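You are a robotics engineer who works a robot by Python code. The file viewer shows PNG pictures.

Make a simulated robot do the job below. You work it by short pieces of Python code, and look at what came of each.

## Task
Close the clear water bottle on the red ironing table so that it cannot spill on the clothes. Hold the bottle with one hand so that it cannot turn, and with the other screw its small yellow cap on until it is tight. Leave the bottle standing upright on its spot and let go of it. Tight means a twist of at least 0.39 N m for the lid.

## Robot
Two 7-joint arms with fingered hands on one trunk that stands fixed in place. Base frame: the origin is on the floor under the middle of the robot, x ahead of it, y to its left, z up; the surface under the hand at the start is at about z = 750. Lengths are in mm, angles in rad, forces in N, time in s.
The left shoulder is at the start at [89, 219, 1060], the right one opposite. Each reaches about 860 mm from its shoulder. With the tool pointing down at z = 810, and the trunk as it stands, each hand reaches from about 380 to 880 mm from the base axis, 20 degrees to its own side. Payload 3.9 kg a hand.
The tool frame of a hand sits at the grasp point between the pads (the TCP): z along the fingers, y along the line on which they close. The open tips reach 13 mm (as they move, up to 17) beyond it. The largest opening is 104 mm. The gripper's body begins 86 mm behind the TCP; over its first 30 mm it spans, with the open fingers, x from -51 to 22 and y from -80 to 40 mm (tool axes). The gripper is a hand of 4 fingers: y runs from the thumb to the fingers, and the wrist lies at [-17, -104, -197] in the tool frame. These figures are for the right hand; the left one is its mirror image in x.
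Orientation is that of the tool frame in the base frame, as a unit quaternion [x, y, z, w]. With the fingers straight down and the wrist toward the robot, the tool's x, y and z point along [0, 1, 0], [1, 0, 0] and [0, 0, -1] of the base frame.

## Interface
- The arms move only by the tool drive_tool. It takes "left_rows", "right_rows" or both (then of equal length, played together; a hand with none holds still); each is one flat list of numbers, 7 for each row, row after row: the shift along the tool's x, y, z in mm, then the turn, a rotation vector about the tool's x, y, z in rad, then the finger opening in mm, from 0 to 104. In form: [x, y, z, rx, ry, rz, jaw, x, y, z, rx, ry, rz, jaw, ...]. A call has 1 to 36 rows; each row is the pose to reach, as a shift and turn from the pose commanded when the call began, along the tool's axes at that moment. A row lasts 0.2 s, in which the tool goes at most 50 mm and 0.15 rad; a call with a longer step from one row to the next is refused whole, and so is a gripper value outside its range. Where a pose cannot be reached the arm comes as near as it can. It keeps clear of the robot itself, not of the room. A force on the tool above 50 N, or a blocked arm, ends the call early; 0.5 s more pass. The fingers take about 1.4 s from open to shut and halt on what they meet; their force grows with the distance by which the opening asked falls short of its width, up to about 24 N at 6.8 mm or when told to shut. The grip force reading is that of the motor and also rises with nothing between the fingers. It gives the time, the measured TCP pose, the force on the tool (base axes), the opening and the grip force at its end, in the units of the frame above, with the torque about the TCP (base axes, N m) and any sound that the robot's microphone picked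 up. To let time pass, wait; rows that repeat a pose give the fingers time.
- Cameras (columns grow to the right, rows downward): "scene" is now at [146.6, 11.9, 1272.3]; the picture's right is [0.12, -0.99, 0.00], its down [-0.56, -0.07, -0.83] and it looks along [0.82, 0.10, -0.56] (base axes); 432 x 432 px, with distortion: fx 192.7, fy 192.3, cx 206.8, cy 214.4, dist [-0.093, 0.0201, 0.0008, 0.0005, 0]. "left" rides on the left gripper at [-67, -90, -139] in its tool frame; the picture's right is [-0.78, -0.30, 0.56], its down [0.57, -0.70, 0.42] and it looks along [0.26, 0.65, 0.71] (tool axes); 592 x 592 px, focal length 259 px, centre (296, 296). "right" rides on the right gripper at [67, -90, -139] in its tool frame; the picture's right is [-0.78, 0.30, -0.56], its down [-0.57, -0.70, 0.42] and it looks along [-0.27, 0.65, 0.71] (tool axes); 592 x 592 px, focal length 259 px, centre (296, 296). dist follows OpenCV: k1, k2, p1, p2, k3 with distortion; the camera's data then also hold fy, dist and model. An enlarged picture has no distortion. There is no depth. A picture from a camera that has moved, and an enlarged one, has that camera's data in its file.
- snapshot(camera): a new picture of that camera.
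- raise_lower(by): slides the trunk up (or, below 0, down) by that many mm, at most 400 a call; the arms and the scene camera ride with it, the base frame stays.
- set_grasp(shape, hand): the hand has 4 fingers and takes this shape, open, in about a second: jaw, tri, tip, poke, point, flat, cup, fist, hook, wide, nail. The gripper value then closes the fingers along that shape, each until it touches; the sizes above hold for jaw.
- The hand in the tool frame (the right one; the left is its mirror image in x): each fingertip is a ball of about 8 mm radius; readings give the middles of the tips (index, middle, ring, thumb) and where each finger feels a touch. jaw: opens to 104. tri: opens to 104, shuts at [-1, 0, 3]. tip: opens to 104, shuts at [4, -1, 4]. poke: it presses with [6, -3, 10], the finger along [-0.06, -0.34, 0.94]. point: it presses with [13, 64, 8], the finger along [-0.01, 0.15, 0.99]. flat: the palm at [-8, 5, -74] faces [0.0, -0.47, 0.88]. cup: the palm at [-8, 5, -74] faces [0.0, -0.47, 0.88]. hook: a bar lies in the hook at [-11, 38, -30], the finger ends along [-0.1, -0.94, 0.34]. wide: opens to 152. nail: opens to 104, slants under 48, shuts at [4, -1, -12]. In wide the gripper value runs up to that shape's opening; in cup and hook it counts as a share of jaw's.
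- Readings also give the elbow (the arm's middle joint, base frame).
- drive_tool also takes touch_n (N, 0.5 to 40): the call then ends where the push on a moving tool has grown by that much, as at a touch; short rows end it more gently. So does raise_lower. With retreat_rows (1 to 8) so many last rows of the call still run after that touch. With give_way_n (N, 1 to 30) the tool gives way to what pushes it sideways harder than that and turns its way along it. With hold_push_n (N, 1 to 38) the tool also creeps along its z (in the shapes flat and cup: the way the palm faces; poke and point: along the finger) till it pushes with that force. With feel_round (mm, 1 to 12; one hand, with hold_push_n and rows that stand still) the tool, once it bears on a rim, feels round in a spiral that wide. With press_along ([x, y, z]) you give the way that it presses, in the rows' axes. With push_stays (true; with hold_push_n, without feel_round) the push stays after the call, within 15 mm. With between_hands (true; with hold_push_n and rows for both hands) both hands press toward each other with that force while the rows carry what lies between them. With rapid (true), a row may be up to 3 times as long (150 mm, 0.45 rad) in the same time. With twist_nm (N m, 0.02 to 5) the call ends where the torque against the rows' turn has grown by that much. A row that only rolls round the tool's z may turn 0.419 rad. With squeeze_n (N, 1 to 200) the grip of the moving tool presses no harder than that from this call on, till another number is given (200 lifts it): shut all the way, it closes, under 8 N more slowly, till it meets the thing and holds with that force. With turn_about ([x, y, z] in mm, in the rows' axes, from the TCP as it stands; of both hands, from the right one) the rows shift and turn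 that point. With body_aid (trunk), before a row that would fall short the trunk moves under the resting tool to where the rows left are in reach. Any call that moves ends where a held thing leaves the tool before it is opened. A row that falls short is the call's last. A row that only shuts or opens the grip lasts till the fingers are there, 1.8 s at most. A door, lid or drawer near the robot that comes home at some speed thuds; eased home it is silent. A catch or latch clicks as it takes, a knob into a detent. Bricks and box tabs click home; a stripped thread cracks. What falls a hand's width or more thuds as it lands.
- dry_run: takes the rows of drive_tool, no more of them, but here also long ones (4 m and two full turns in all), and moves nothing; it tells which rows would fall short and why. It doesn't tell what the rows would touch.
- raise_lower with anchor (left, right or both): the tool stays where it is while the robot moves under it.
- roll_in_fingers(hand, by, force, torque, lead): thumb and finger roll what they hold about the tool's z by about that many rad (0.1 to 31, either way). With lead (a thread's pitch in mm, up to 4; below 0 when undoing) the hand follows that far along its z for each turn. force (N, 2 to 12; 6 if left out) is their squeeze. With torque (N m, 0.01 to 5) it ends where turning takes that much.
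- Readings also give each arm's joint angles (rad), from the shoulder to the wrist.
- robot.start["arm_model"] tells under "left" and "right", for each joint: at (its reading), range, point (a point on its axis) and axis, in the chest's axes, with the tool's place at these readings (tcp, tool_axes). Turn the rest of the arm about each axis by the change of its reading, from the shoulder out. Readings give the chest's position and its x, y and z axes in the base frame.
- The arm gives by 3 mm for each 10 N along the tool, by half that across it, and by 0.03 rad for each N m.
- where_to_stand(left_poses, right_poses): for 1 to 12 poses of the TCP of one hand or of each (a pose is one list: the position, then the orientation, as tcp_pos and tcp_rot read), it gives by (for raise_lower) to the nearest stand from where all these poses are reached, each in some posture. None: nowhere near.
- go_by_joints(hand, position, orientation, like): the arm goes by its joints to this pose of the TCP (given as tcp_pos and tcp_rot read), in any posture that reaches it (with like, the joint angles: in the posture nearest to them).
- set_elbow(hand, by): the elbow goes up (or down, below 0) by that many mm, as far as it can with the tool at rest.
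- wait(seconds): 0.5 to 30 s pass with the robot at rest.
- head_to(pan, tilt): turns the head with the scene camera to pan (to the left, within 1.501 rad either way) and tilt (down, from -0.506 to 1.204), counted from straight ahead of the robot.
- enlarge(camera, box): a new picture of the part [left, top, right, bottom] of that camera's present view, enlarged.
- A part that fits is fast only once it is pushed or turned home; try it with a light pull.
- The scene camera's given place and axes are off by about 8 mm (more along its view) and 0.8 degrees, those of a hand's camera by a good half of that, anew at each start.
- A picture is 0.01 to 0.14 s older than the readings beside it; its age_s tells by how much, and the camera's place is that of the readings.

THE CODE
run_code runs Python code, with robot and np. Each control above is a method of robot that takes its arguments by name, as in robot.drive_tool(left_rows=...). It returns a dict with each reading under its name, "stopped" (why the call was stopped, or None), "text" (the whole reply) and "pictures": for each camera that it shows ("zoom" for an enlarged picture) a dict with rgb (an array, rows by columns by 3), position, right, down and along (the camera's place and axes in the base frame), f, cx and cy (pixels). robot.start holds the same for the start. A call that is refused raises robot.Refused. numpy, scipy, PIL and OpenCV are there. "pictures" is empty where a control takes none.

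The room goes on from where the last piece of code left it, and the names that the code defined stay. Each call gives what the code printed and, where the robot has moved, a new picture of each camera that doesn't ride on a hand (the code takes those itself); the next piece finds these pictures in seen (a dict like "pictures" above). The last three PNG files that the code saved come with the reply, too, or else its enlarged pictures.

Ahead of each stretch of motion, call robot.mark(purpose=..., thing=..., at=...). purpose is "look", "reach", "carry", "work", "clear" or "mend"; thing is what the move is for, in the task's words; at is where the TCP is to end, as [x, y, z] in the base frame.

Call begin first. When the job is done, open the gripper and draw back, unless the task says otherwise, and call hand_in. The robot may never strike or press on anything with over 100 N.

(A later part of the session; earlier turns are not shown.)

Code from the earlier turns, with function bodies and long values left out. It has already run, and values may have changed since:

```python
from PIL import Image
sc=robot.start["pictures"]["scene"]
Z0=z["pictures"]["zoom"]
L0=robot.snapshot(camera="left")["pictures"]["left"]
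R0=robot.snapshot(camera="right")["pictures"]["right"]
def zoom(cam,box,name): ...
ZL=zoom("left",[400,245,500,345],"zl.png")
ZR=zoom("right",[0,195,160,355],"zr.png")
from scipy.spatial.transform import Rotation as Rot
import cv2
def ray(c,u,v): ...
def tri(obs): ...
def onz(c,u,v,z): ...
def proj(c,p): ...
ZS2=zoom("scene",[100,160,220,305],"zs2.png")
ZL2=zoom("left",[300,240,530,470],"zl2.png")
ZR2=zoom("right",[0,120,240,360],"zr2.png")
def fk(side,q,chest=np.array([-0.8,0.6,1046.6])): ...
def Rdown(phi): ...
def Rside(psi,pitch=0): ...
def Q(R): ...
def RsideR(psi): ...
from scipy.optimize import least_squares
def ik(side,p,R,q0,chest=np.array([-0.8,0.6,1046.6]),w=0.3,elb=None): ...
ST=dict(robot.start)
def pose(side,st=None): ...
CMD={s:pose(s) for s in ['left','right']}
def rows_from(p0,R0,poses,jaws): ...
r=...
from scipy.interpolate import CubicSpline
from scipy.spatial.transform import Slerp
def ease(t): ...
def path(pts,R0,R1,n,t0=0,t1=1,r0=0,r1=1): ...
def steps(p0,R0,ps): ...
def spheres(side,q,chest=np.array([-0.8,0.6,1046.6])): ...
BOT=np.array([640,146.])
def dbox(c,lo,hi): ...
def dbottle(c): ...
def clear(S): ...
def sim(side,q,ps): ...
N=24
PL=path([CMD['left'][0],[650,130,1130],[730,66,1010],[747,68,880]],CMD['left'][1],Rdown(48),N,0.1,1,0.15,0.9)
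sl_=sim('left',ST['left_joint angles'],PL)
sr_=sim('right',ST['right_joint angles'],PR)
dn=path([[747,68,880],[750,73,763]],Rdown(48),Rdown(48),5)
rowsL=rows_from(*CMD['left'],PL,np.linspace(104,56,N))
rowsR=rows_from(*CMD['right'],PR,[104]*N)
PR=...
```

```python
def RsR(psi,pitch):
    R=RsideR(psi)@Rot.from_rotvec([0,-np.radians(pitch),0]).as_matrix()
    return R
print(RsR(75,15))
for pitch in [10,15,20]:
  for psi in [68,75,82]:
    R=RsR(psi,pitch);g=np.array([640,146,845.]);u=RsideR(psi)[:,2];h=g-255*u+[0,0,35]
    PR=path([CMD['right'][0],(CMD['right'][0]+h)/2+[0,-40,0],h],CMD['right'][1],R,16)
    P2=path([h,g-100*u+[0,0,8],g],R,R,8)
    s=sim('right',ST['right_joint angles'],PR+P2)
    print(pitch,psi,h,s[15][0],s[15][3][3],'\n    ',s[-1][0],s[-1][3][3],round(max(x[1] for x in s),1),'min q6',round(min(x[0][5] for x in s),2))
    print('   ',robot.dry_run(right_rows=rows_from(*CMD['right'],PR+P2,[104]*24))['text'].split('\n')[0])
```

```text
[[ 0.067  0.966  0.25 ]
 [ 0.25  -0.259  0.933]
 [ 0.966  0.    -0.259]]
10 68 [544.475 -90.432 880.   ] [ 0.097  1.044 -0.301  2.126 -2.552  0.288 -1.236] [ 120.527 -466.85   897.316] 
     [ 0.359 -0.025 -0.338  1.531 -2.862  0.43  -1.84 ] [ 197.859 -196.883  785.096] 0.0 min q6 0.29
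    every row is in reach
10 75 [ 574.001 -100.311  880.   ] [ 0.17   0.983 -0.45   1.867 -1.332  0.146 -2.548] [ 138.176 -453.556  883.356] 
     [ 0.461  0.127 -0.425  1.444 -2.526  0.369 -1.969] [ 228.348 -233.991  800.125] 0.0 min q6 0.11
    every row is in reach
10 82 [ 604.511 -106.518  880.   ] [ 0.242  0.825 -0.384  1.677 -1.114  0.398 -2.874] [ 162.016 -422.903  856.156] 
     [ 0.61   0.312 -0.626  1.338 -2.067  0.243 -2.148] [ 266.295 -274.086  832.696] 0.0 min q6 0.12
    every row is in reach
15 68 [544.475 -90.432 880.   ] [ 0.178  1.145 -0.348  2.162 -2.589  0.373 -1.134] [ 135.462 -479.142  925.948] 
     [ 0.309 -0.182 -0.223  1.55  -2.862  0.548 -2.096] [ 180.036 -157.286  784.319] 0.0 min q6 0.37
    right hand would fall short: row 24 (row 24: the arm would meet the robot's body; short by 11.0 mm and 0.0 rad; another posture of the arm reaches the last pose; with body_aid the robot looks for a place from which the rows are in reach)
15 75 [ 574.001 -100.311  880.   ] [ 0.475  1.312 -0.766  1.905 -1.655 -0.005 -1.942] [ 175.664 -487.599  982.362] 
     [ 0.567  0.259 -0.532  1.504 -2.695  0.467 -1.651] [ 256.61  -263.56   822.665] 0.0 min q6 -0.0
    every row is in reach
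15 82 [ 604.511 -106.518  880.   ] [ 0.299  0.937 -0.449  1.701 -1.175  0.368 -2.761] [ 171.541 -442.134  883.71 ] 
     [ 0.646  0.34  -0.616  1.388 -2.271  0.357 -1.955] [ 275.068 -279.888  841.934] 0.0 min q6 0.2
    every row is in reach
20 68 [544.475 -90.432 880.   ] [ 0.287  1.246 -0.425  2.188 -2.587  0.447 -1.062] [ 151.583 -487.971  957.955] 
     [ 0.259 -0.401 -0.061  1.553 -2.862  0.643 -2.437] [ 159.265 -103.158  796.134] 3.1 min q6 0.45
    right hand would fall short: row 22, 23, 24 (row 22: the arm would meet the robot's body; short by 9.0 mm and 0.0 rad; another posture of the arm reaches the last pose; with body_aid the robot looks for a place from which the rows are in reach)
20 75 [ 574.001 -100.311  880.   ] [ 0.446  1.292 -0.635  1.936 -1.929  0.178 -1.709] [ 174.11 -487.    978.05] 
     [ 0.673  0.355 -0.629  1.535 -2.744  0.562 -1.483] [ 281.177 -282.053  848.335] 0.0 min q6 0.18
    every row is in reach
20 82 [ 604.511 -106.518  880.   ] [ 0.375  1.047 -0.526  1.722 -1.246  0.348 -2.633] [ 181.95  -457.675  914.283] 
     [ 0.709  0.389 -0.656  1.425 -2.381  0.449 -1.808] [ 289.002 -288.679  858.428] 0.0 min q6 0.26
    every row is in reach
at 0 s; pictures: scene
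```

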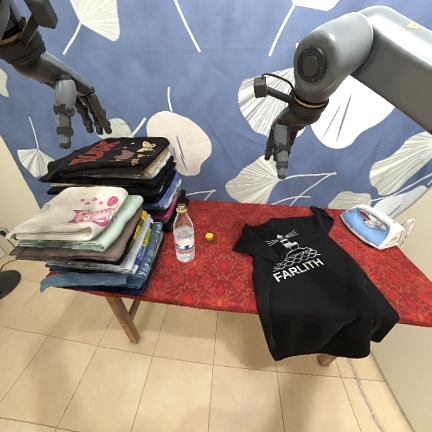

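```python
def show(r,sides=('left','right')):
    global ST
    ST=r
    print('t',r.get('time'),'stopped',r['stopped'])
    for s in sides:
        for k in ['tcp_pos','tcp_rot','contact_force','torque','opening','grip_force','fingertips','joint angles','elbow']:
            if s+'_'+k in r: print(' ',s,k,r[s+'_'+k])
    print('  chest',r.get('chest position'))
    known=set(robot.start.keys())
    for k in r:
        if k not in known: print('  *',k,r[k])
def drive(L=None,R=None,jl=None,jr=None,**kw):
    a={}
    if L is not None: a['left_rows']=rows_from(*CMD['left'],L,jl if np.ndim(jl) else [jl]*len(L))
    if R is not None: a['right_rows']=rows_from(*CMD['right'],R,jr if np.ndim(jr) else [jr]*len(R))
    r=robot.drive_tool(**a,**kw)
    if r['stopped'] is None:
        if L is not None: CMD['left']=(np.array(L[-1][0]),L[-1][1])
        if R is not None: CMD['right']=(np.array(R[-1][0]),R[-1][1])
    else:
        for s,x in (('left',L),('right',R)):
            if x is not None: CMD[s]=pose(s,r)
    return r
RG=RsR(82,12);UG=RsideR(82)[:,2]
N=22
PL=path([CMD['left'][0],[650,130,1130],[730,66,1010],[747,69,860]],CMD['left'][1],Rdown(48),N,0.08,1,0.15,0.9)
h=np.array([640,146,845.])-272*UG+[0,0,35]
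PR=path([CMD['right'][0],(CMD['right'][0]+h)/2+[0,-40,0],h],CMD['right'][1],RG,N,0,0.9,0,0.9)
print(steps(*CMD['left'],PL),steps(*CMD['right'],PR))
sl_=sim('left',ST['left_joint angles'],PL);sr_=sim('right',ST['right_joint angles'],PR)
dm=min((round(np.linalg.norm(a-b)-ra-rb),na,nb) for i in range(N) for a,ra,na in spheres('left',sl_[i][0]) for b,rb,nb in spheres('right',sr_[i][0]))
print(dm)
d=robot.dry_run(left_rows=rows_from(*CMD['left'],PL,[60]*N),right_rows=rows_from(*CMD['right'],PR,[104]*N))['text'];print(d)
assert d.startswith('every row') and dm[0]>60
robot.mark(purpose="reach",thing="yellow cap",at=[747,69,860])
r=robot.set_grasp(shape="tri",hand="left")
r=drive(PL,PR,np.linspace(102,56,N),104)
show(r);print(r['text']);print(r['pictures'].keys())
L1=robot.snapshot(camera="left")["pictures"]["left"];R1=robot.snapshot(camera="right")["pictures"]["right"]
Image.fromarray(L1['rgb']).save("l1.png");Image.fromarray(R1['rgb']).save("r1.png")
```

```text
(np.float64(41.27019077306511), np.float64(0.07976470475567682)) (np.float64(18.31205379090706), np.float64(0.10804185499823464))
(122, 'cam', 'f')
every row is in reach
left fingertips at the last pose, as now bent (base frame): [[795.0, 105.0, 857.0], [779.0, 122.0, 856.0], [761.0, 138.0, 860.0], [707.0, 25.0, 859.0]]
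right fingertips at the last pose, as now bent (base frame): [[660.0, -126.0, 890.0], [661.0, -130.0, 868.0], [658.0, -139.0, 845.0], [542.0, -114.0, 879.0]]
t 5.8 stopped None
  left tcp_pos [748.4, 71.0, 860.7]
  left tcp_rot [0.359, 0.933, 0.001, 0.0]
  left contact_force [0.2, -0.4, -0.7]
  left torque [0.03, -0.03, -0.04]
  left opening 53.2
  left grip_force 0.1
  left fingertips [[-10.9, 35.1, 4.3], [10.1, 35.2, 3.6], [30.4, -7.1, -53.9], [-0.5, -35.4, 3.4]]
  left joint angles [1.464, 0.339, -1.258, 0.913, 0.852, -1.599, 1.688]
  left elbow [378.4, 208.9, 1039.8]
  right tcp_pos [602.4, -122.9, 878.7]
  right tcp_rot [0.588, 0.509, 0.474, -0.413]
  right contact_force [0.2, -1.8, -0.1]
  right torque [0.0, -0.01, 0.01]
  right opening 103.9
  right grip_force 0.0
  right fingertips [[12.1, 58.0, 3.4], [-10.9, 60.1, 4.4], [-35.7, 59.9, -0.9], [-0.8, -59.7, 1.1]]
  right joint angles [0.229, 0.892, -0.387, 1.693, -1.07, 0.398, -2.894]
  right elbow [156.9, -437.1, 871.9]
  chest [-0.8, 0.4, 1046.8]
  * left joints allow a turn about the tool's z of [2.094, -0.175]
  * right joints allow a turn about the tool's z of [6.283, 0.0]
time: 5.8
left_tcp_pos: [748.4, 71.0, 860.7]
left_tcp_rot: [0.359, 0.933, 0.001, 0.0]
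left_contact_force: [0.2, -0.4, -0.7]
left_torque: [0.03, -0.03, -0.04]
left_opening: 53.2
left_grip_force: 0.1
left_shape: tri
left_fingertips: [[-10.9, 35.1, 4.3], [10.1, 35.2, 3.6], [30.4, -7.1, -53.9], [-0.5, -35.4, 3.4]]
left_joint angles: [1.464, 0.339, -1.258, 0.913, 0.852, -1.599, 1.688]
left_elbow: [378.4, 208.9, 1039.8]
right_tcp_pos: [602.4, -122.9, 878.7]
right_tcp_rot: [0.588, 0.509, 0.474, -0.413]
right_contact_force: [0.2, -1.8, -0.1]
right_torque: [0.0, -0.01, 0.01]
right_opening: 103.9
right_grip_force: 0.0
right_shape: jaw
right_fingertips: [[12.1, 58.0, 3.4], [-10.9, 60.1, 4.4], [-35.7, 59.9, -0.9], [-0.8, -59.7, 1.1]]
right_joint angles: [0.229, 0.892, -0.387, 1.693, -1.07, 0.398, -2.894]
right_elbow: [156.9, -437.1, 871.9]
left joints allow a turn about the tool's z of: [2.094, -0.175]
right joints allow a turn about the tool's z of: [6.283, 0.0]
trunk travel left (down, up): [-500.0, 440.0]
chest position: [-0.8, 0.4, 1046.8]
chest axes: [[1.0, 0.0, -0.0002], [0.0, 1.0, 0.0001], [0.0002, -0.0001, 1.0]]
head pan, tilt: [0.122, 0.599]
dict_keys([])
at 6 s; pictures: scene, l1.png, r1.png
```

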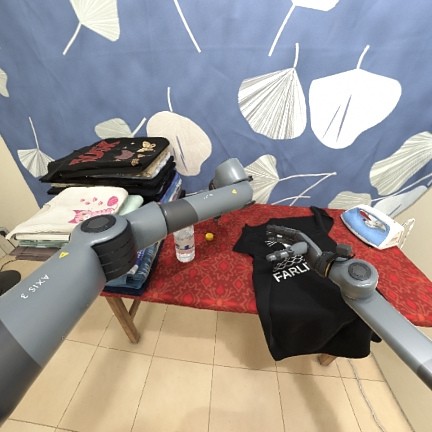

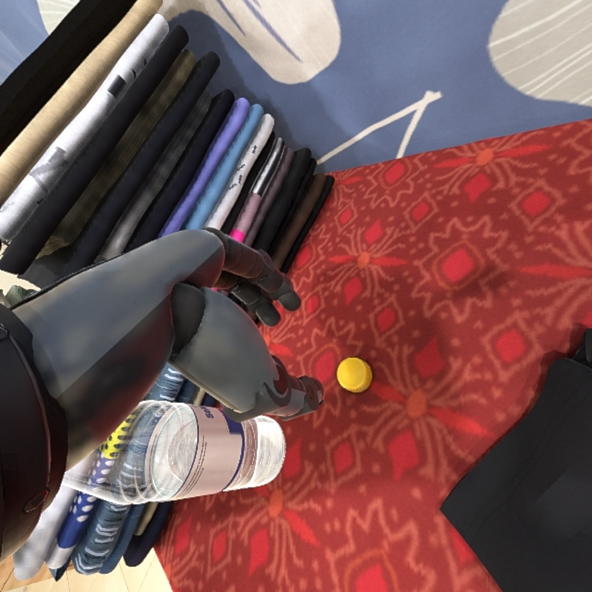

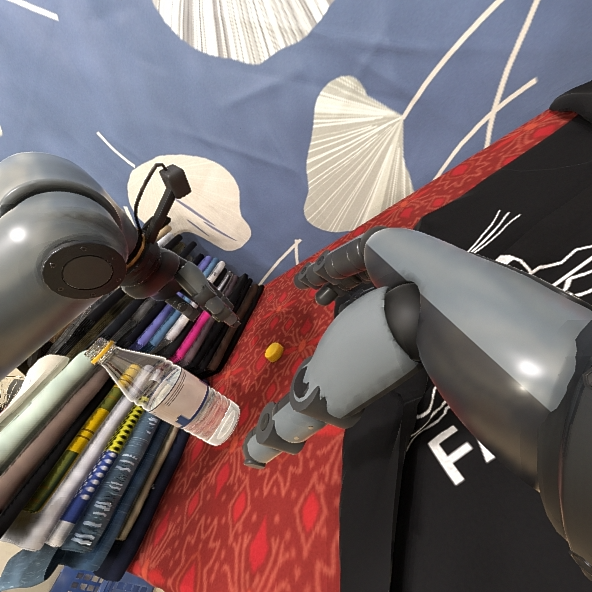

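```python
S1=dict(ST)
ZL1c=zoom("left",[260,270,420,430],"zl1c.png")
ZR1b=zoom("right",[75,290,295,510],"zr1b.png")
ZR1c=zoom("right",[200,285,300,385],"zr1c.png")
```

```text
zl1c.png {'position': array([ 737.9,  -41. , 1000.3]), 'right': array([ 0.378, -0.737, -0.56 ]), 'down': array([-0.895, -0.134, -0.426]), 'along': array([ 0.239,  0.662, -0.71 ]), 'f': 956.8, 'cx': 133.2, 'cy': 96.2, 'age_s': 0.035} (592, 592, 3)
zr1b.png {'position': array([ 496.5, -231.1,  972.3]), 'right': array([ 0.193, -0.741, -0.643]), 'down': array([-0.652,  0.393, -0.649]), 'along': array([ 0.733,  0.545, -0.407]), 'f': 695.9, 'cx': 594.7, 'cy': 16.1, 'age_s': 0.032} (592, 592, 3)
zr1c.png {'position': array([ 496.5, -231.1,  972.3]), 'right': array([ 0.193, -0.741, -0.643]), 'down': array([-0.652,  0.393, -0.649]), 'along': array([ 0.733,  0.545, -0.407]), 'f': 1530.9, 'cx': 568.3, 'cy': 65.1, 'age_s': 0.032} (592, 592, 3)
at 6 s; pictures: zl1c.png, zr1b.png, zr1c.png
```

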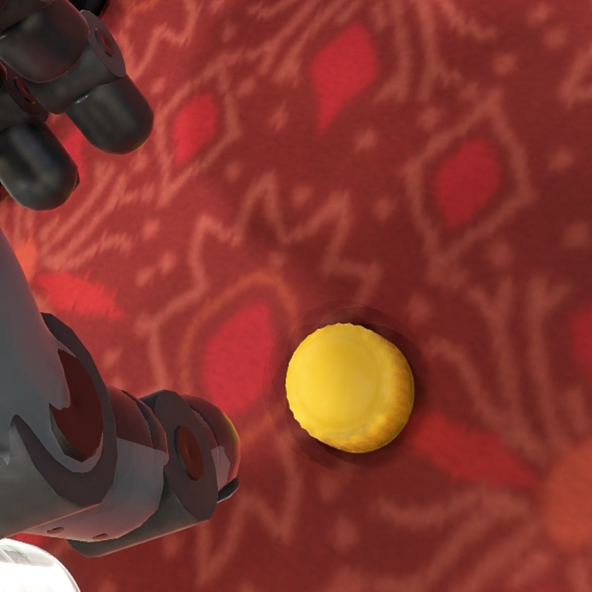

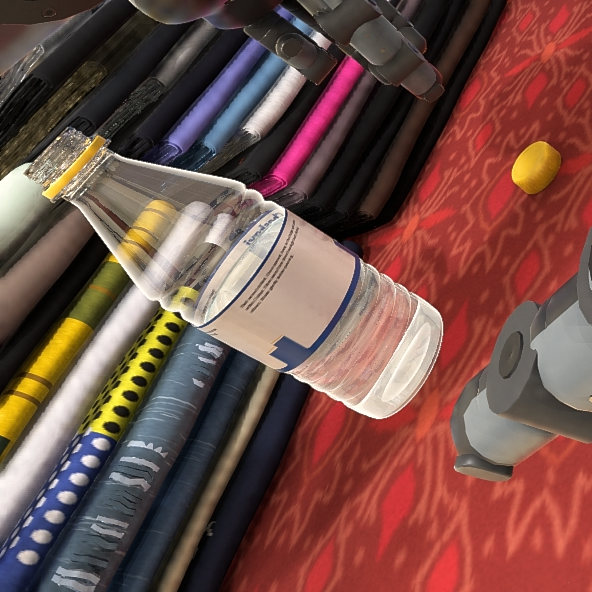

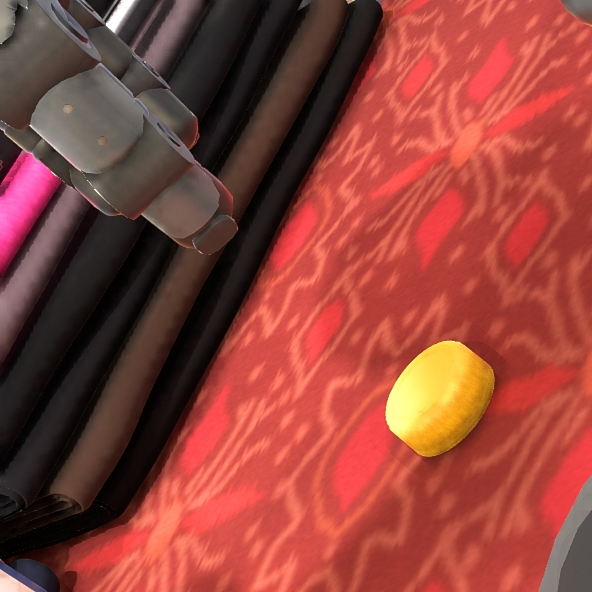

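```python
def projN(c,P):
    q=np.array(P,float)-c['position'];w=q@c['along'];x=q@c['right']/w;y=q@c['down']/w
    if 'dist' in c:
        k1,k2,p1,p2,k3=c['dist'];r2=x*x+y*y;g=1+k1*r2+k2*r2*r2
        x,y=x*g+2*p1*x*y+p2*(r2+2*x*x),y*g+p1*(r2+2*y*y)+2*p2*x*y
        return np.stack([c['cx']+c['f']*x,c['cy']+c['fy']*y],-1)
    return np.stack([c['cx']+c['f']*x,c['cy']+c['f']*y],-1)
X0,X1,Y0,Y1=460,1030,-110,240
gx,gy=np.meshgrid(np.arange(X0,X1),np.arange(Y0,Y1),indexing='ij')
def rect(c,z=750):
    P=np.stack([gx,gy,np.full_like(gx,z)],-1).astype(float)
    uv=(projN(c,P)-0.5).astype(np.float32)
    return cv2.remap(c['rgb'],uv[...,0],uv[...,1],cv2.INTER_CUBIC)
views={'R0':[R0,ZR2],'L0':[L0,ZL2],'S':[ZS2,Z0],'L1':[L1],'R1':[R1,ZR1b,ZR1c]}
def rectm(cs):
    out=None
    for c in cs:
        im=rect(c);m=cv2.erode((im.sum(-1)>0).astype(np.uint8),np.ones((5,5)))>0
        if out is None: out=im.copy()
        else: out[m]=im[m]
    return out
RC={k:rectm(v) for k,v in views.items()}
Image.fromarray(np.hstack([v[::-1,::-1] for v in RC.values()])).save('rect.png')
```

```text
at 6 s; pictures: rect.png
```

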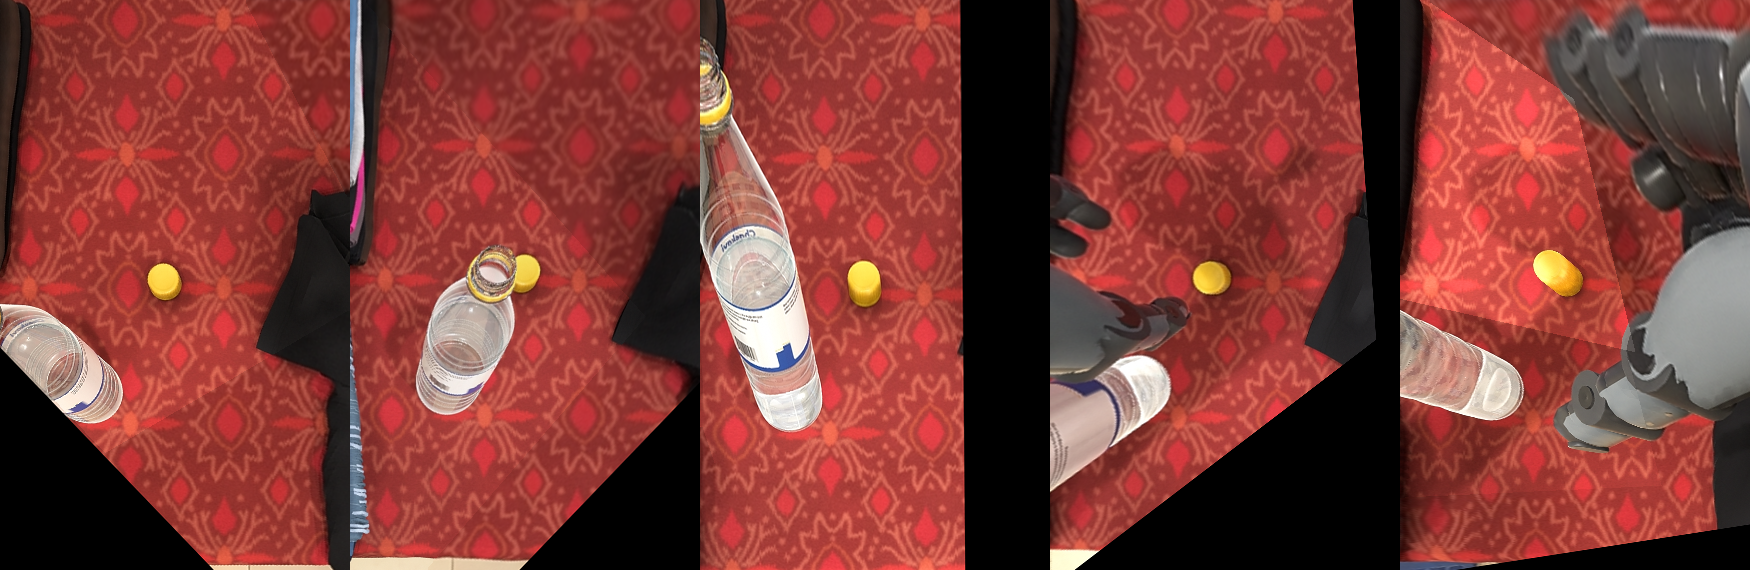

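```python
def feat(im):
    g=im[...,1].astype(np.float32)*0.6+im[...,0].astype(np.float32)*0.4
    g=np.log(g+20);return cv2.GaussianBlur(g,(0,0),1.3)-cv2.GaussianBlur(g,(0,0),8)
def redm(im):
    im=im.astype(int);return ((im[...,0]>im[...,1]*1.45)&(im[...,0]>60)&(im[...,1]-im[...,2]<55))
def match(ref,im,H=20,W=16):
    F0,F1=feat(ref),feat(im);M0,M1=redm(ref),redm(im);out={}
    for i in range(H+W,ref.shape[0]-H-W,22):
        for j in range(H+W,ref.shape[1]-H-W,22):
            if M0[i-H:i+H+1,j-H:j+H+1].mean()<0.99: continue
            res=cv2.matchTemplate(F1[i-H-W:i+H+W+1,j-H-W:j+H+W+1],F0[i-H:i+H+1,j-H:j+H+1],cv2.TM_CCOEFF_NORMED)
            a,b=np.unravel_index(res.argmax(),res.shape)
            if res[a,b]<0.75 or a in(0,2*W) or b in (0,2*W): continue
            ii,jj=i+a-W,j+b-W
            if M1[ii-H:ii+H+1,jj-H:jj+H+1].mean()<0.98: continue
            da=0.5*(res[a-1,b]-res[a+1,b])/(res[a-1,b]-2*res[a,b]+res[a+1,b]);db=0.5*(res[a,b-1]-res[a,b+1])/(res[a,b-1]-2*res[a,b]+res[a,b+1])
            out[(i,j)]=np.array([X0+ii+da,Y0+jj+db,750.])
    return out
MT={k:match(RC['R0'],RC[k]) for k in ['L0','S','L1','R1']}
print({k:len(v) for k,v in MT.items()})
camof={'R0':('right',R0),'R1':('right',R1),'L0':('left',L0),'L1':('left',L1),'S':('scene',sc)}
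def Cm(c): return np.array([c['right'],c['down'],c['along']]).T
def fix(c,e):
    C=Cm(c);C2=C@Rot.from_rotvec(e[3:6]).as_matrix();d=dict(c)
    d['position']=np.array(c['position'])+C@e[:3];d['right'],d['down'],d['along']=C2.T;return d
def through(c,e,P,z):
    C=Cm(c);d=(P-c['position'])@np.linalg.inv(C).T;c2=fix(c,e);d=d@Cm(c2).T
    return c2['position']+d*((z-c2['position'][2])/d[:,2])[:,None]
idx={'left':0,'right':6,'scene':12}
def resid(x,pr=True):
    out=[];z=x[18]
    for n,(k,m) in enumerate(MT.items()):
        A=np.array([[X0+i,Y0+j,750.] for i,j in m]);B=np.array(list(m.values()))
        s,c=camof[k]
        e=x[idx[s]:idx[s]+6]+(x[19+6*n:25+6*n])
        a=through(R0,x[6:12],A,z);b=through(c,e,B,z)
        out.append(((a-b)[:,:2]/0.7).ravel())
    if not pr: return out
    out+= [x[0:3]/3,x[3:6]/0.005,x[6:9]/3,x[9:12]/0.005,x[12:15]/5.5,x[15:18]/0.009,[(z-750)/8]]
    for n in range(4): out+=[x[19+6*n:22+6*n]/0.5,x[22+6*n:25+6*n]/0.001]
    return np.concatenate(out)
x0=np.zeros(43);x0[18]=750
sol=least_squares(resid,x0,loss='soft_l1',x_scale='jac');XB=sol.x
cov=np.linalg.inv(sol.jac.T@sol.jac)
for s in idx: print(s,XB[idx[s]:idx[s]+3],XB[idx[s]+3:idx[s]+6]*57.3,np.sqrt(np.diag(cov))[idx[s]:idx[s]+3])
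print('z',XB[18],np.sqrt(cov[18,18]),[round(float(np.std(r)*0.7),2) for r in resid(XB,False)])
print(XB[19:].reshape(4,6)*[1,1,1,57,57,57])
def FX(c,s): return fix(c,XB[idx[s]:idx[s]+6])
print('cap',tri([(FX(Z0,'scene'),296,240),(FX(ZL,'left'),326,108),(FX(ZR,'right'),499,359),(FX(ZL1c,'left'),339,379),(FX(ZR1c,'right'),424,386)]))
print('mouth',tri([(FX(Z0,'scene'),131,62),(FX(ZL,'left'),246,146),(FX(ZR1b,'right'),49,151)]))
```

```text
{'L0': 160, 'S': 107, 'L1': 128, 'R1': 80}
left [ 1.463  1.653 -0.55 ] [-0.36  -0.11  -0.216] [0.94  1.136 1.009]
right [-1.252  1.846  4.82 ] [0.231 0.261 0.292] [0.875 0.956 1.294]
scene [-0.242 -4.244 28.605] [-0.051  0.374  0.245] [1.36  1.524 2.163]
z 750.5734369180431 0.7474084362240887 [0.19, 0.13, 0.1, 0.2]
[[ 0.001  0.05  -0.123  0.008 -0.01   0.015]
 [-0.002 -0.028  0.045 -0.001  0.004  0.003]
 [ 0.036 -0.009  0.106 -0.018  0.006 -0.023]
 [-0.311  0.444 -0.777 -0.009 -0.017  0.009]]
cap (array([748.754,  71.232, 763.201]), [0.4, 1.3, 1.1, 0.5, 0.6])
mouth (array([642.069, 143.915, 961.795]), [0.7, 0.6, 0.4])
at 6 s; pictures: none, as the robot has not moved
```

```python
def ymask(im):
    h=cv2.cvtColor(im,cv2.COLOR_RGB2HSV);return ((h[...,0]>=15)&(h[...,0]<=35)&(h[...,1]>110)&(h[...,2]>90)).astype(np.uint8)
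def blob(im,uv):
    m=ymask(im);n,lab=cv2.connectedComponents(m);l=lab[int(uv[1]),int(uv[0])]
    cs,_=cv2.findContours((lab==l).astype(np.uint8),cv2.RETR_EXTERNAL,cv2.CHAIN_APPROX_NONE)
    return max(cs,key=len)[:,0,:]+0.5
th=np.linspace(0,2*np.pi,90,endpoint=False);U2=np.stack([np.cos(th),np.sin(th)],1)
def circ(c,r,z): return np.c_[c[0]+r*U2[:,0],c[1]+r*U2[:,1],np.full(len(th),z)]
cv_=[(FX(Z0,'scene'),(296,240)),(FX(ZR,'right'),(499,359)),(FX(ZL1c,'left'),(339,379)),(FX(ZR1c,'right'),(424,386))]
sup=[(c,(blob(c['rgb'],uv)@U2.T).max(0)+0.5) for c,uv in cv_]
def fcap(x):
    P=np.vstack([circ(x[:2],x[2],x[3]),circ(x[:2],x[2],x[4]-1.5),circ(x[:2],x[2]-1.5,x[4])])
    return np.concatenate([((projN(c,P)@U2.T).max(0)-s)*np.linalg.norm(P[0]-c['position'])/c['f'] for c,s in sup])
s=least_squares(fcap,[749,71,16,750.6,764]);print(s.x,np.std(s.fun))
for k in range(4):
    def f1(x):
        c,ss=sup[k];P=np.vstack([circ(x[:2],x[2],750.6),circ(x[:2],x[2],x[3]-1.5),circ(x[:2],x[2]-1.5,x[3])]);return (projN(c,P)@U2.T).max(0)-ss
    s1=least_squares(f1,[749,71,16,764]);print(k,s1.x,np.std(s1.fun))
def overlay(c,circles,name=None,scale=1):
    im=cv2.resize(c['rgb'],None,fx=scale,fy=scale,interpolation=cv2.INTER_CUBIC).copy()
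    for P in circles:
        for u,v in projN(c,P)*scale: cv2.circle(im,(int(round(u-.5)),int(round(v-.5))),1,(0,255,0),-1)
    if name: Image.fromarray(im).save(name)
    return im
B=[642.1,143.9]
cs=[circ(B,13.5,962),circ(B,18.5,945),circ(B,34.5,870),circ(B,34.5,815),circ(B,34.5,760)]
overlay(FX(ZR1b,'right'),cs,'o1.png',1.5);overlay(FX(ZL,'left'),cs,'o2.png',1.5);overlay(FX(Z0,'scene'),cs,'o3.png',2)
```

```text
[748.897  71.38   15.605 750.486 763.234] 0.47797723292677735
0 [748.154  71.461  15.319 764.681] 0.14404923379326634
1 [748.446  71.437  15.585 763.708] 0.2478042479140304
2 [748.623  71.658  15.743 762.66 ] 0.38155763379330343
3 [749.506  70.768  15.432 763.151] 1.3270005057250143
at 6 s; pictures: o1.png, o2.png, o3.png
```

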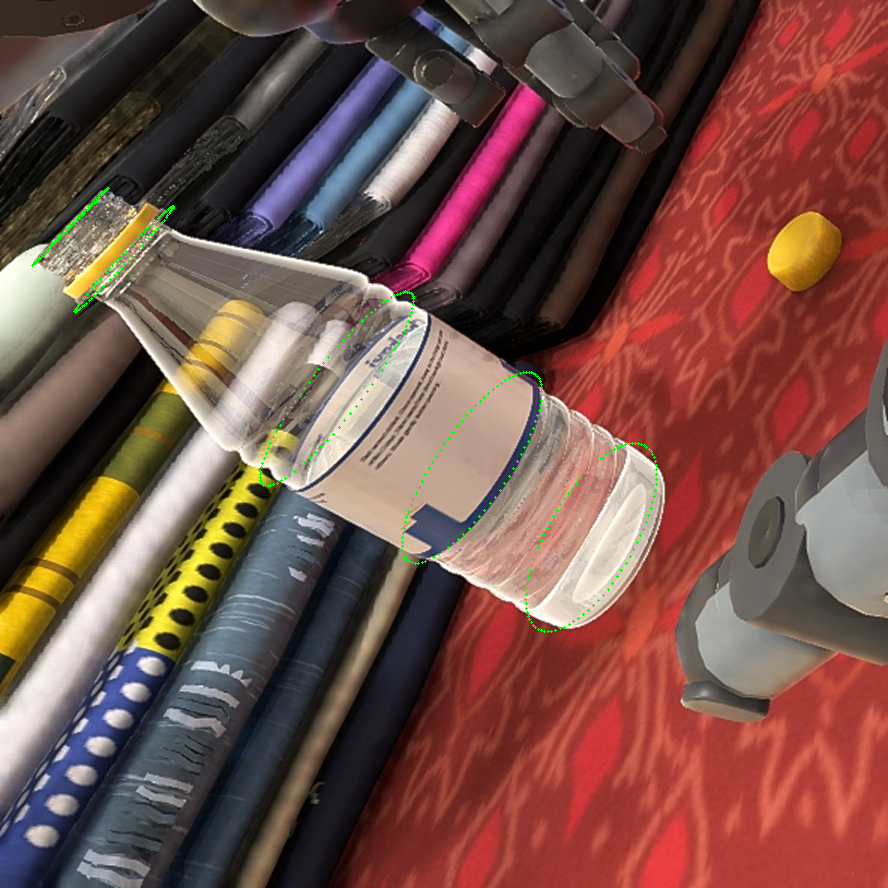

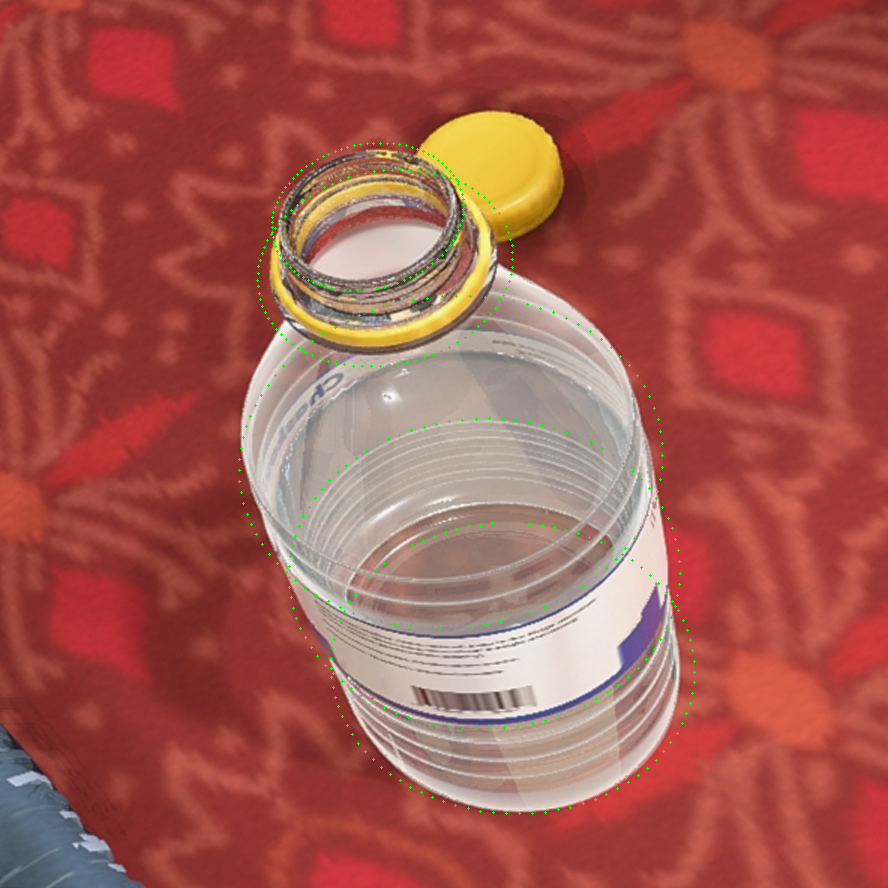

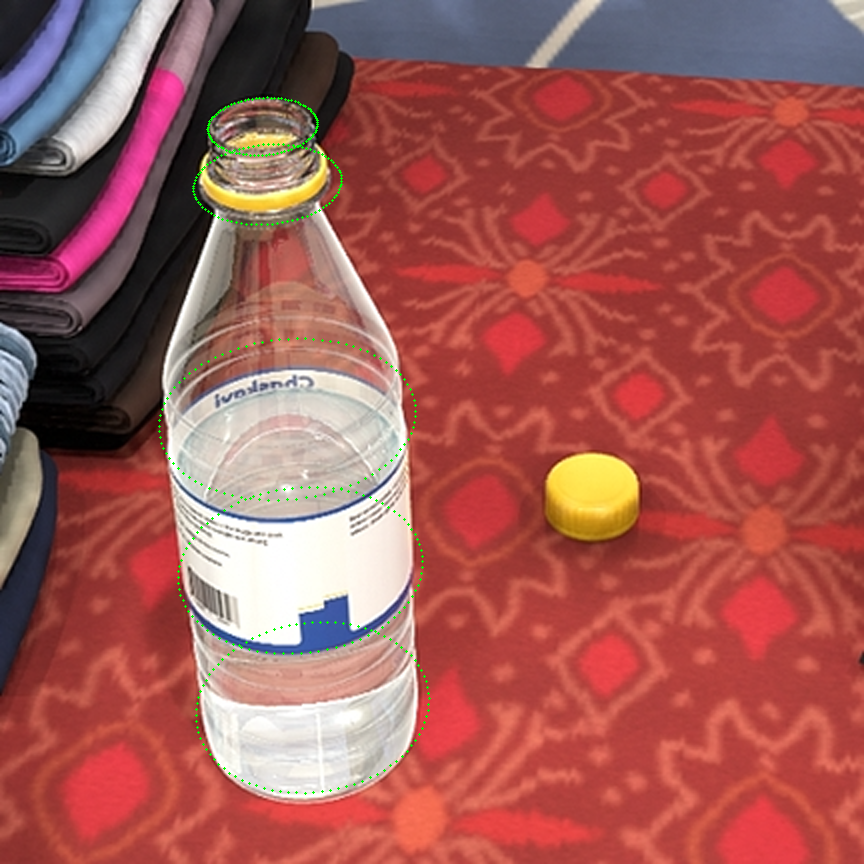

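```python
CAP=np.array([748.7,71.4]);BOT=np.array([642.3,144.4]);ZT=750.6
RL=Rdown(48);off=np.array([-0.4,1.2,0])
tgt=np.r_[CAP,776]-RL@off
CMD['left']=pose('left');CMD['right']=pose('right')
PL=path([CMD['left'][0],tgt],CMD['left'][1],RL,7)
robot.mark(purpose="reach",thing="yellow cap",at=[float(tgt[0]),float(tgt[1]),763.5])
r=drive(PL,None,np.linspace(55,46,7));show(r,['left']);print(tgt)
print(clear(spheres('left',r['left_joint angles'],np.array(r['chest position']))))
ZL2c=zoom("left",[240,250,400,410],"zl2c.png")
R2=robot.snapshot(camera="right")["pictures"]["right"];Image.fromarray(R2['rgb']).save("r2.png")
ZR2c=zoom("right",[220,295,320,395],"zr2c.png")
```

```text
t 7.6 stopped None
  left tcp_pos [748.0, 68.0, 774.3]
  left tcp_rot [0.359, 0.933, 0.001, -0.001]
  left contact_force [-0.5, 1.0, 0.0]
  left torque [0.0, 0.01, -0.02]
  left opening 46.6
  left grip_force 0.1
  left fingertips [[-10.3, 30.2, 3.7], [11.1, 31.0, 3.9], [30.4, -7.1, -53.9], [-0.2, -31.8, 3.1]]
  left joint angles [1.372, 0.272, -1.346, 0.834, 0.824, -1.473, 1.749]
  left elbow [374.3, 195.4, 999.9]
  chest [0.2, -0.1, 1044.9]
  * left joints allow a turn about the tool's z of [1.92, -0.175]
[747.6    70.776 776.   ]
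{'bottle': (41, 'palm'), 'near': (50, 'elbow'), 'far': (67, 'f'), 'table': (8, 'f')}
zl2c.png {'position': array([737.8, -42.9, 913.6]), 'right': array([ 0.377, -0.738, -0.56 ]), 'down': array([-0.895, -0.135, -0.424]), 'along': array([ 0.237,  0.662, -0.711]), 'f': 956.8, 'cx': 207.2, 'cy': 170.2, 'age_s': 0.021} (592, 592, 3)
zr2c.png {'position': array([ 496.6, -231.2,  972.3]), 'right': array([ 0.193, -0.741, -0.643]), 'down': array([-0.652,  0.393, -0.648]), 'along': array([ 0.733,  0.545, -0.407]), 'f': 1530.9, 'cx': 449.9, 'cy': 5.9, 'age_s': 0.051} (592, 592, 3)
at 8 s; pictures: scene, zl2c.png, r2.png, zr2c.png
```

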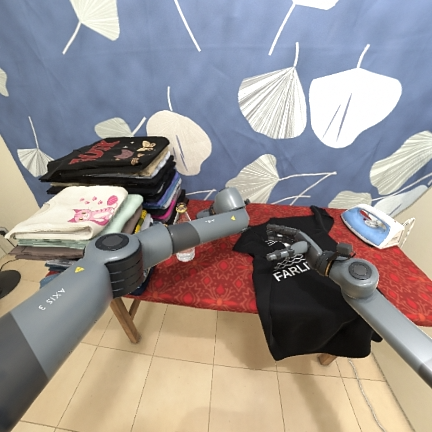

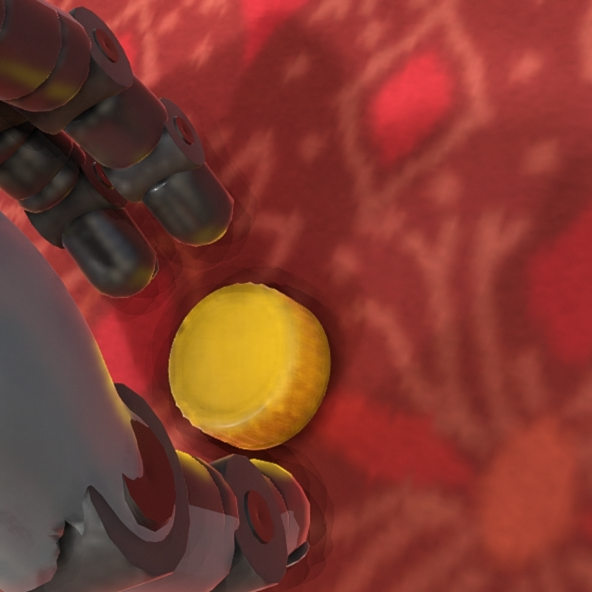

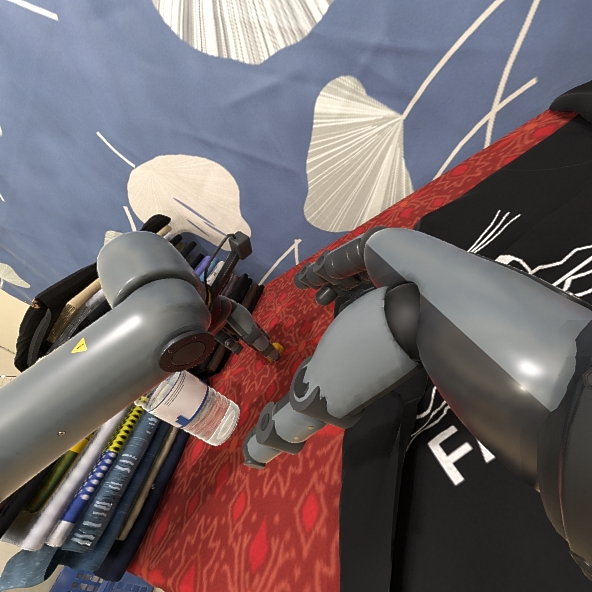

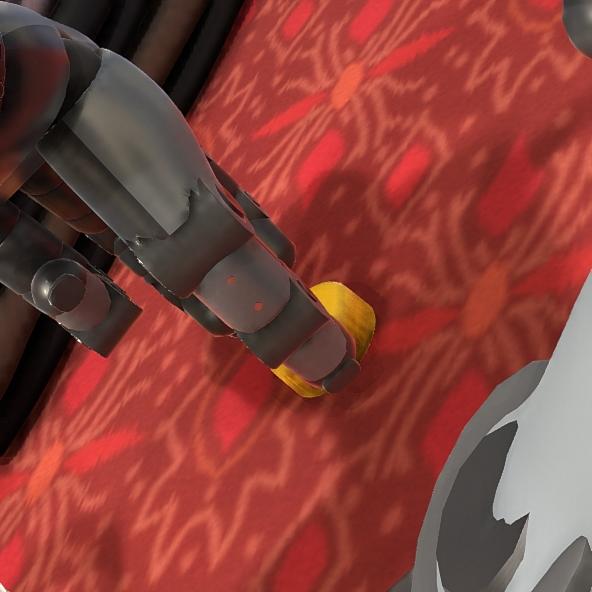

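```python
c=FX(ZL2c,'left');ss=(blob(c['rgb'],(240,360))@U2.T).max(0)+0.5
def f1(x):
    P=np.vstack([circ(x[:2],15.55,x[2]),circ(x[:2],15.55,x[2]+11.3),circ(x[:2],14.05,x[2]+12.8)]);return (projN(c,P)@U2.T).max(0)-ss
s1=least_squares(f1,[749,71,750.6]);print(s1.x,np.std(s1.fun))
s2=least_squares(lambda x:f1(np.r_[x,750.6]),[749,71]);print(s2.x,np.std(s2.fun))
p,R=pose('left');print('cap in tool',R.T@(np.r_[s2.x,763.4]-p))
tips=[p+R@np.array(t) for t in ST['left_fingertips']];print(np.array(tips))
def ballc(c,P,r=8):
    d=P-c['position'];d/=np.linalg.norm(d);a=np.cross(d,[0,0,1]);a/=np.linalg.norm(a);b=np.cross(d,a)
    return P+r*(U2[:,:1]*a+U2[:,1:]*b)
overlay(c,[ballc(c,t) for t in tips]+[circ(CAP,14,763.4),circ(CAP,15.5,750.6)],'o1.png',1.5)
c2=FX(ZR2c,'right');overlay(c2,[ballc(c2,t) for t in tips]+[circ(CAP,14,763.4),circ(CAP,15.5,750.6)],'o2.png',1.5)
```

```text
[749.426  71.263 748.68 ] 0.6754512737002903
[749.291  69.908] 0.7068400835593168
cap in tool [ 0.293  2.269 10.903]
[[775.883  83.516 770.608]
 [760.538  98.455 770.464]
 [720.744  82.969 828.27 ]
 [726.829  44.276 771.163]]
at 8 s; pictures: o1.png, o2.png
```

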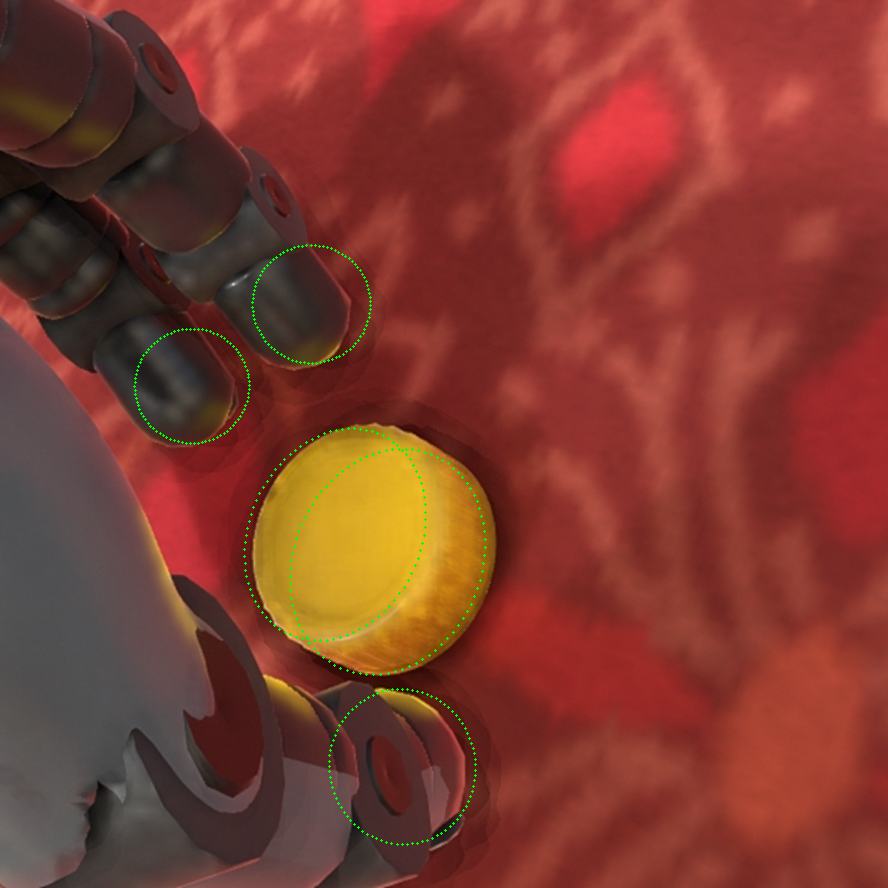

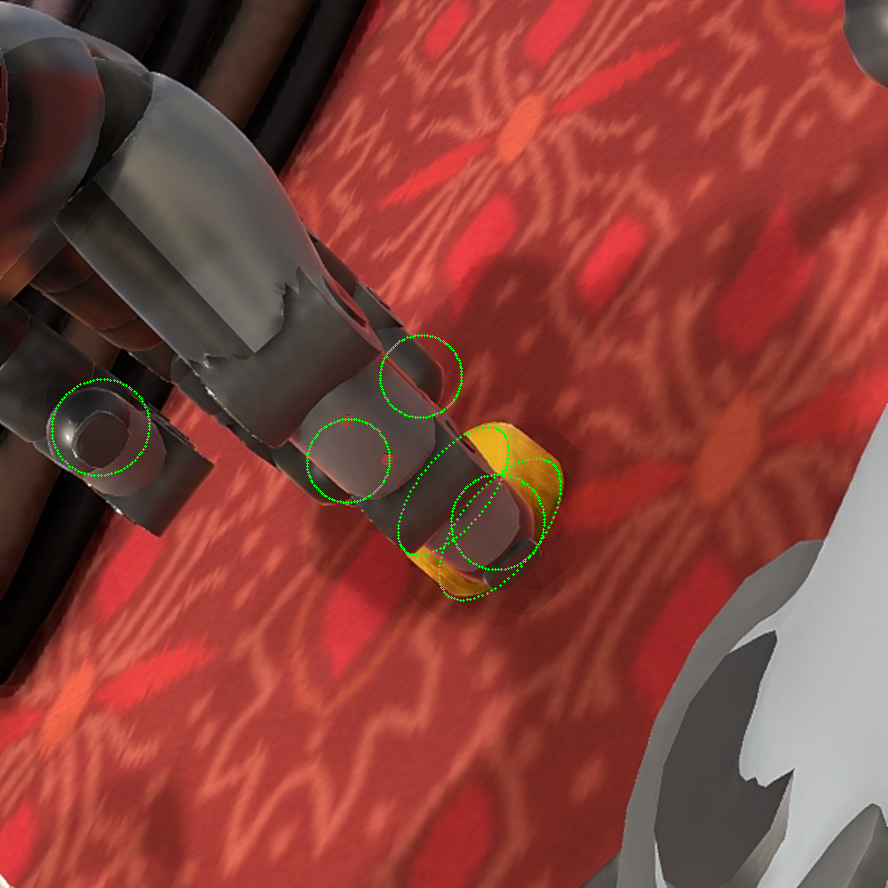

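```python
zs=[3,6,8,9.5,10.5,11.5,12.3,13]
rows=[]
for i,z in enumerate(zs):
    f=min(1,(i+1)/2);rows+=[1.2*f,1.5*f,z,0,0,0,46 if i<1 else 42]
r=robot.drive_tool(left_rows=rows,touch_n=2.5);show(r,['left'])
ZL3c=zoom("left",[240,250,400,410],"zl3c.png")
ZR3c=zoom("right",[220,295,320,395],"zr3c.png")
```

```text
t 9.4 stopped None
  left tcp_pos [745.1, 69.4, 762.6]
  left tcp_rot [0.359, 0.933, 0.001, 0.0]
  left contact_force [0.3, 0.1, 1.5]
  left torque [0.01, 0.0, 0.04]
  left opening 41.8
  left grip_force 0.0
  left fingertips [[-9.5, 29.0, 4.2], [10.6, 28.8, 4.6], [30.4, -7.1, -53.9], [-0.3, -30.9, 2.6]]
  left joint angles [1.354, 0.265, -1.353, 0.824, 0.813, -1.456, 1.758]
  left elbow [373.8, 198.0, 995.8]
  chest [-0.0, -0.0, 1044.9]
  * left_touch [None, [10.4, 27.3, 12.7], None, [-4.0, -33.7, 12.4]]
  * left joints allow a turn about the tool's z of [1.92, -0.175]
zl3c.png {'position': array([735.7, -41.8, 902.4]), 'right': array([ 0.378, -0.739, -0.558]), 'down': array([-0.895, -0.136, -0.426]), 'along': array([ 0.239,  0.66 , -0.713]), 'f': 956.8, 'cx': 207.2, 'cy': 170.2, 'age_s': 0.03} (592, 592, 3)
zr3c.png {'position': array([ 496.4, -231.1,  972.4]), 'right': array([ 0.193, -0.741, -0.643]), 'down': array([-0.652,  0.393, -0.649]), 'along': array([ 0.733,  0.545, -0.407]), 'f': 1530.9, 'cx': 449.9, 'cy': 5.9, 'age_s': 0.027} (592, 592, 3)
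at 9 s; pictures: scene, zl3c.png, zr3c.png
```

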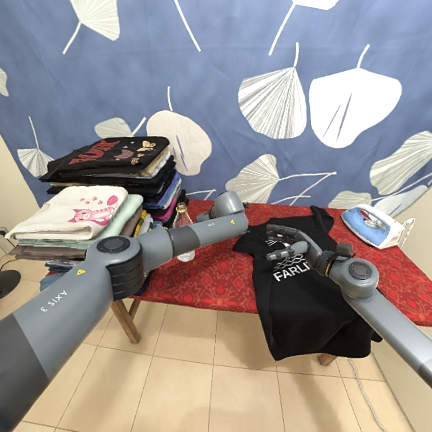

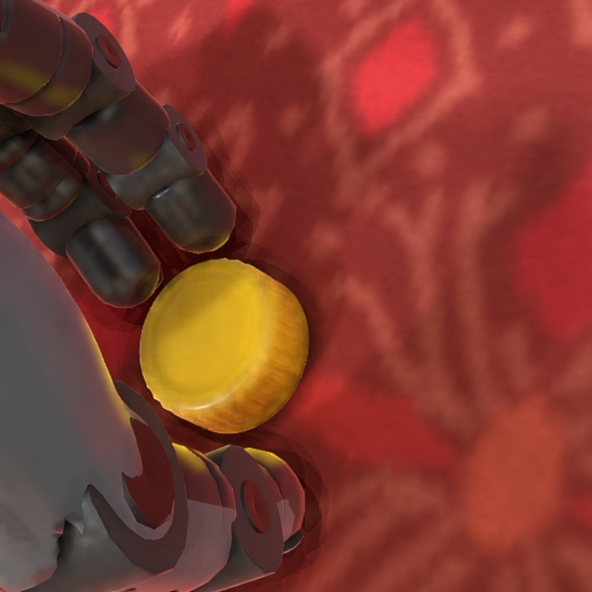

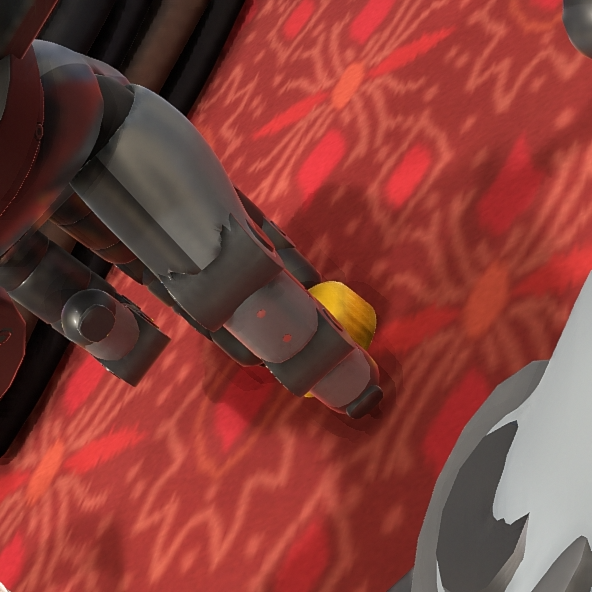

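```python
def capfit(c,uv,z0,fixz=False):
    ss=(blob(c['rgb'],uv)@U2.T).max(0)+0.5
    def f1(x):
        P=np.vstack([circ(x[:2],15.55,x[2]),circ(x[:2],15.55,x[2]+11.3),circ(x[:2],14.05,x[2]+12.8)]);return (projN(c,P)@U2.T).max(0)-ss
    s=least_squares(f1,z0);return s.x,np.std(s.fun)
x,e=capfit(FX(ZL3c,'left'),(220,340),[748,70,750]);p,R=pose('left');print(x,e,R.T@(x-p))
robot.mark(purpose="reach",thing="yellow cap",at=[748,71,763.5])
r=robot.drive_tool(left_rows=[0,0,-1.0,0,0,0,38, 0,0,-1.0,0,0,0,0],squeeze_n=14);show(r,['left'])
ZL4c=zoom("left",[240,250,400,410],"zl4c.png")
ZR4c=zoom("right",[220,295,320,395],"zr4c.png")
```

```text
[748.702  70.537 749.173] 0.6082979159189276 [-1.921  3.233 13.432]
t 10.3 stopped None
  left tcp_pos [745.9, 70.0, 763.7]
  left tcp_rot [0.359, 0.933, 0.001, 0.0]
  left contact_force [0.1, 0.3, -0.2]
  left torque [-0.01, -0.01, 0.03]
  left opening 29.9
  left grip_force 10.0
  left fingertips [[-9.2, 23.2, 4.2], [11.1, 20.8, 3.1], [29.5, -8.2, -59.4], [-0.2, -18.6, 2.0]]
  left joint angles [1.356, 0.265, -1.351, 0.826, 0.813, -1.457, 1.756]
  left elbow [373.8, 198.0, 995.8]
  chest [0.1, -0.0, 1044.9]
  * left_touch [[-7.4, 18.3, 2.9], [8.7, 14.9, 2.8], None, [-0.3, -12.9, 2.6]]
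  * left joints allow a turn about the tool's z of [1.92, -0.175]
zl4c.png {'position': array([737. , -42.4, 902.5]), 'right': array([ 0.378, -0.738, -0.559]), 'down': array([-0.895, -0.136, -0.425]), 'along': array([ 0.238,  0.66 , -0.712]), 'f': 956.8, 'cx': 207.2, 'cy': 170.2, 'age_s': 0.05} (592, 592, 3)
zr4c.png {'position': array([ 496.5, -231.1,  972.3]), 'right': array([ 0.193, -0.741, -0.643]), 'down': array([-0.652,  0.393, -0.648]), 'along': array([ 0.733,  0.545, -0.407]), 'f': 1530.9, 'cx': 449.9, 'cy': 5.9, 'age_s': 0.048} (592, 592, 3)
at 10 s; pictures: scene, zl4c.png, zr4c.png
```

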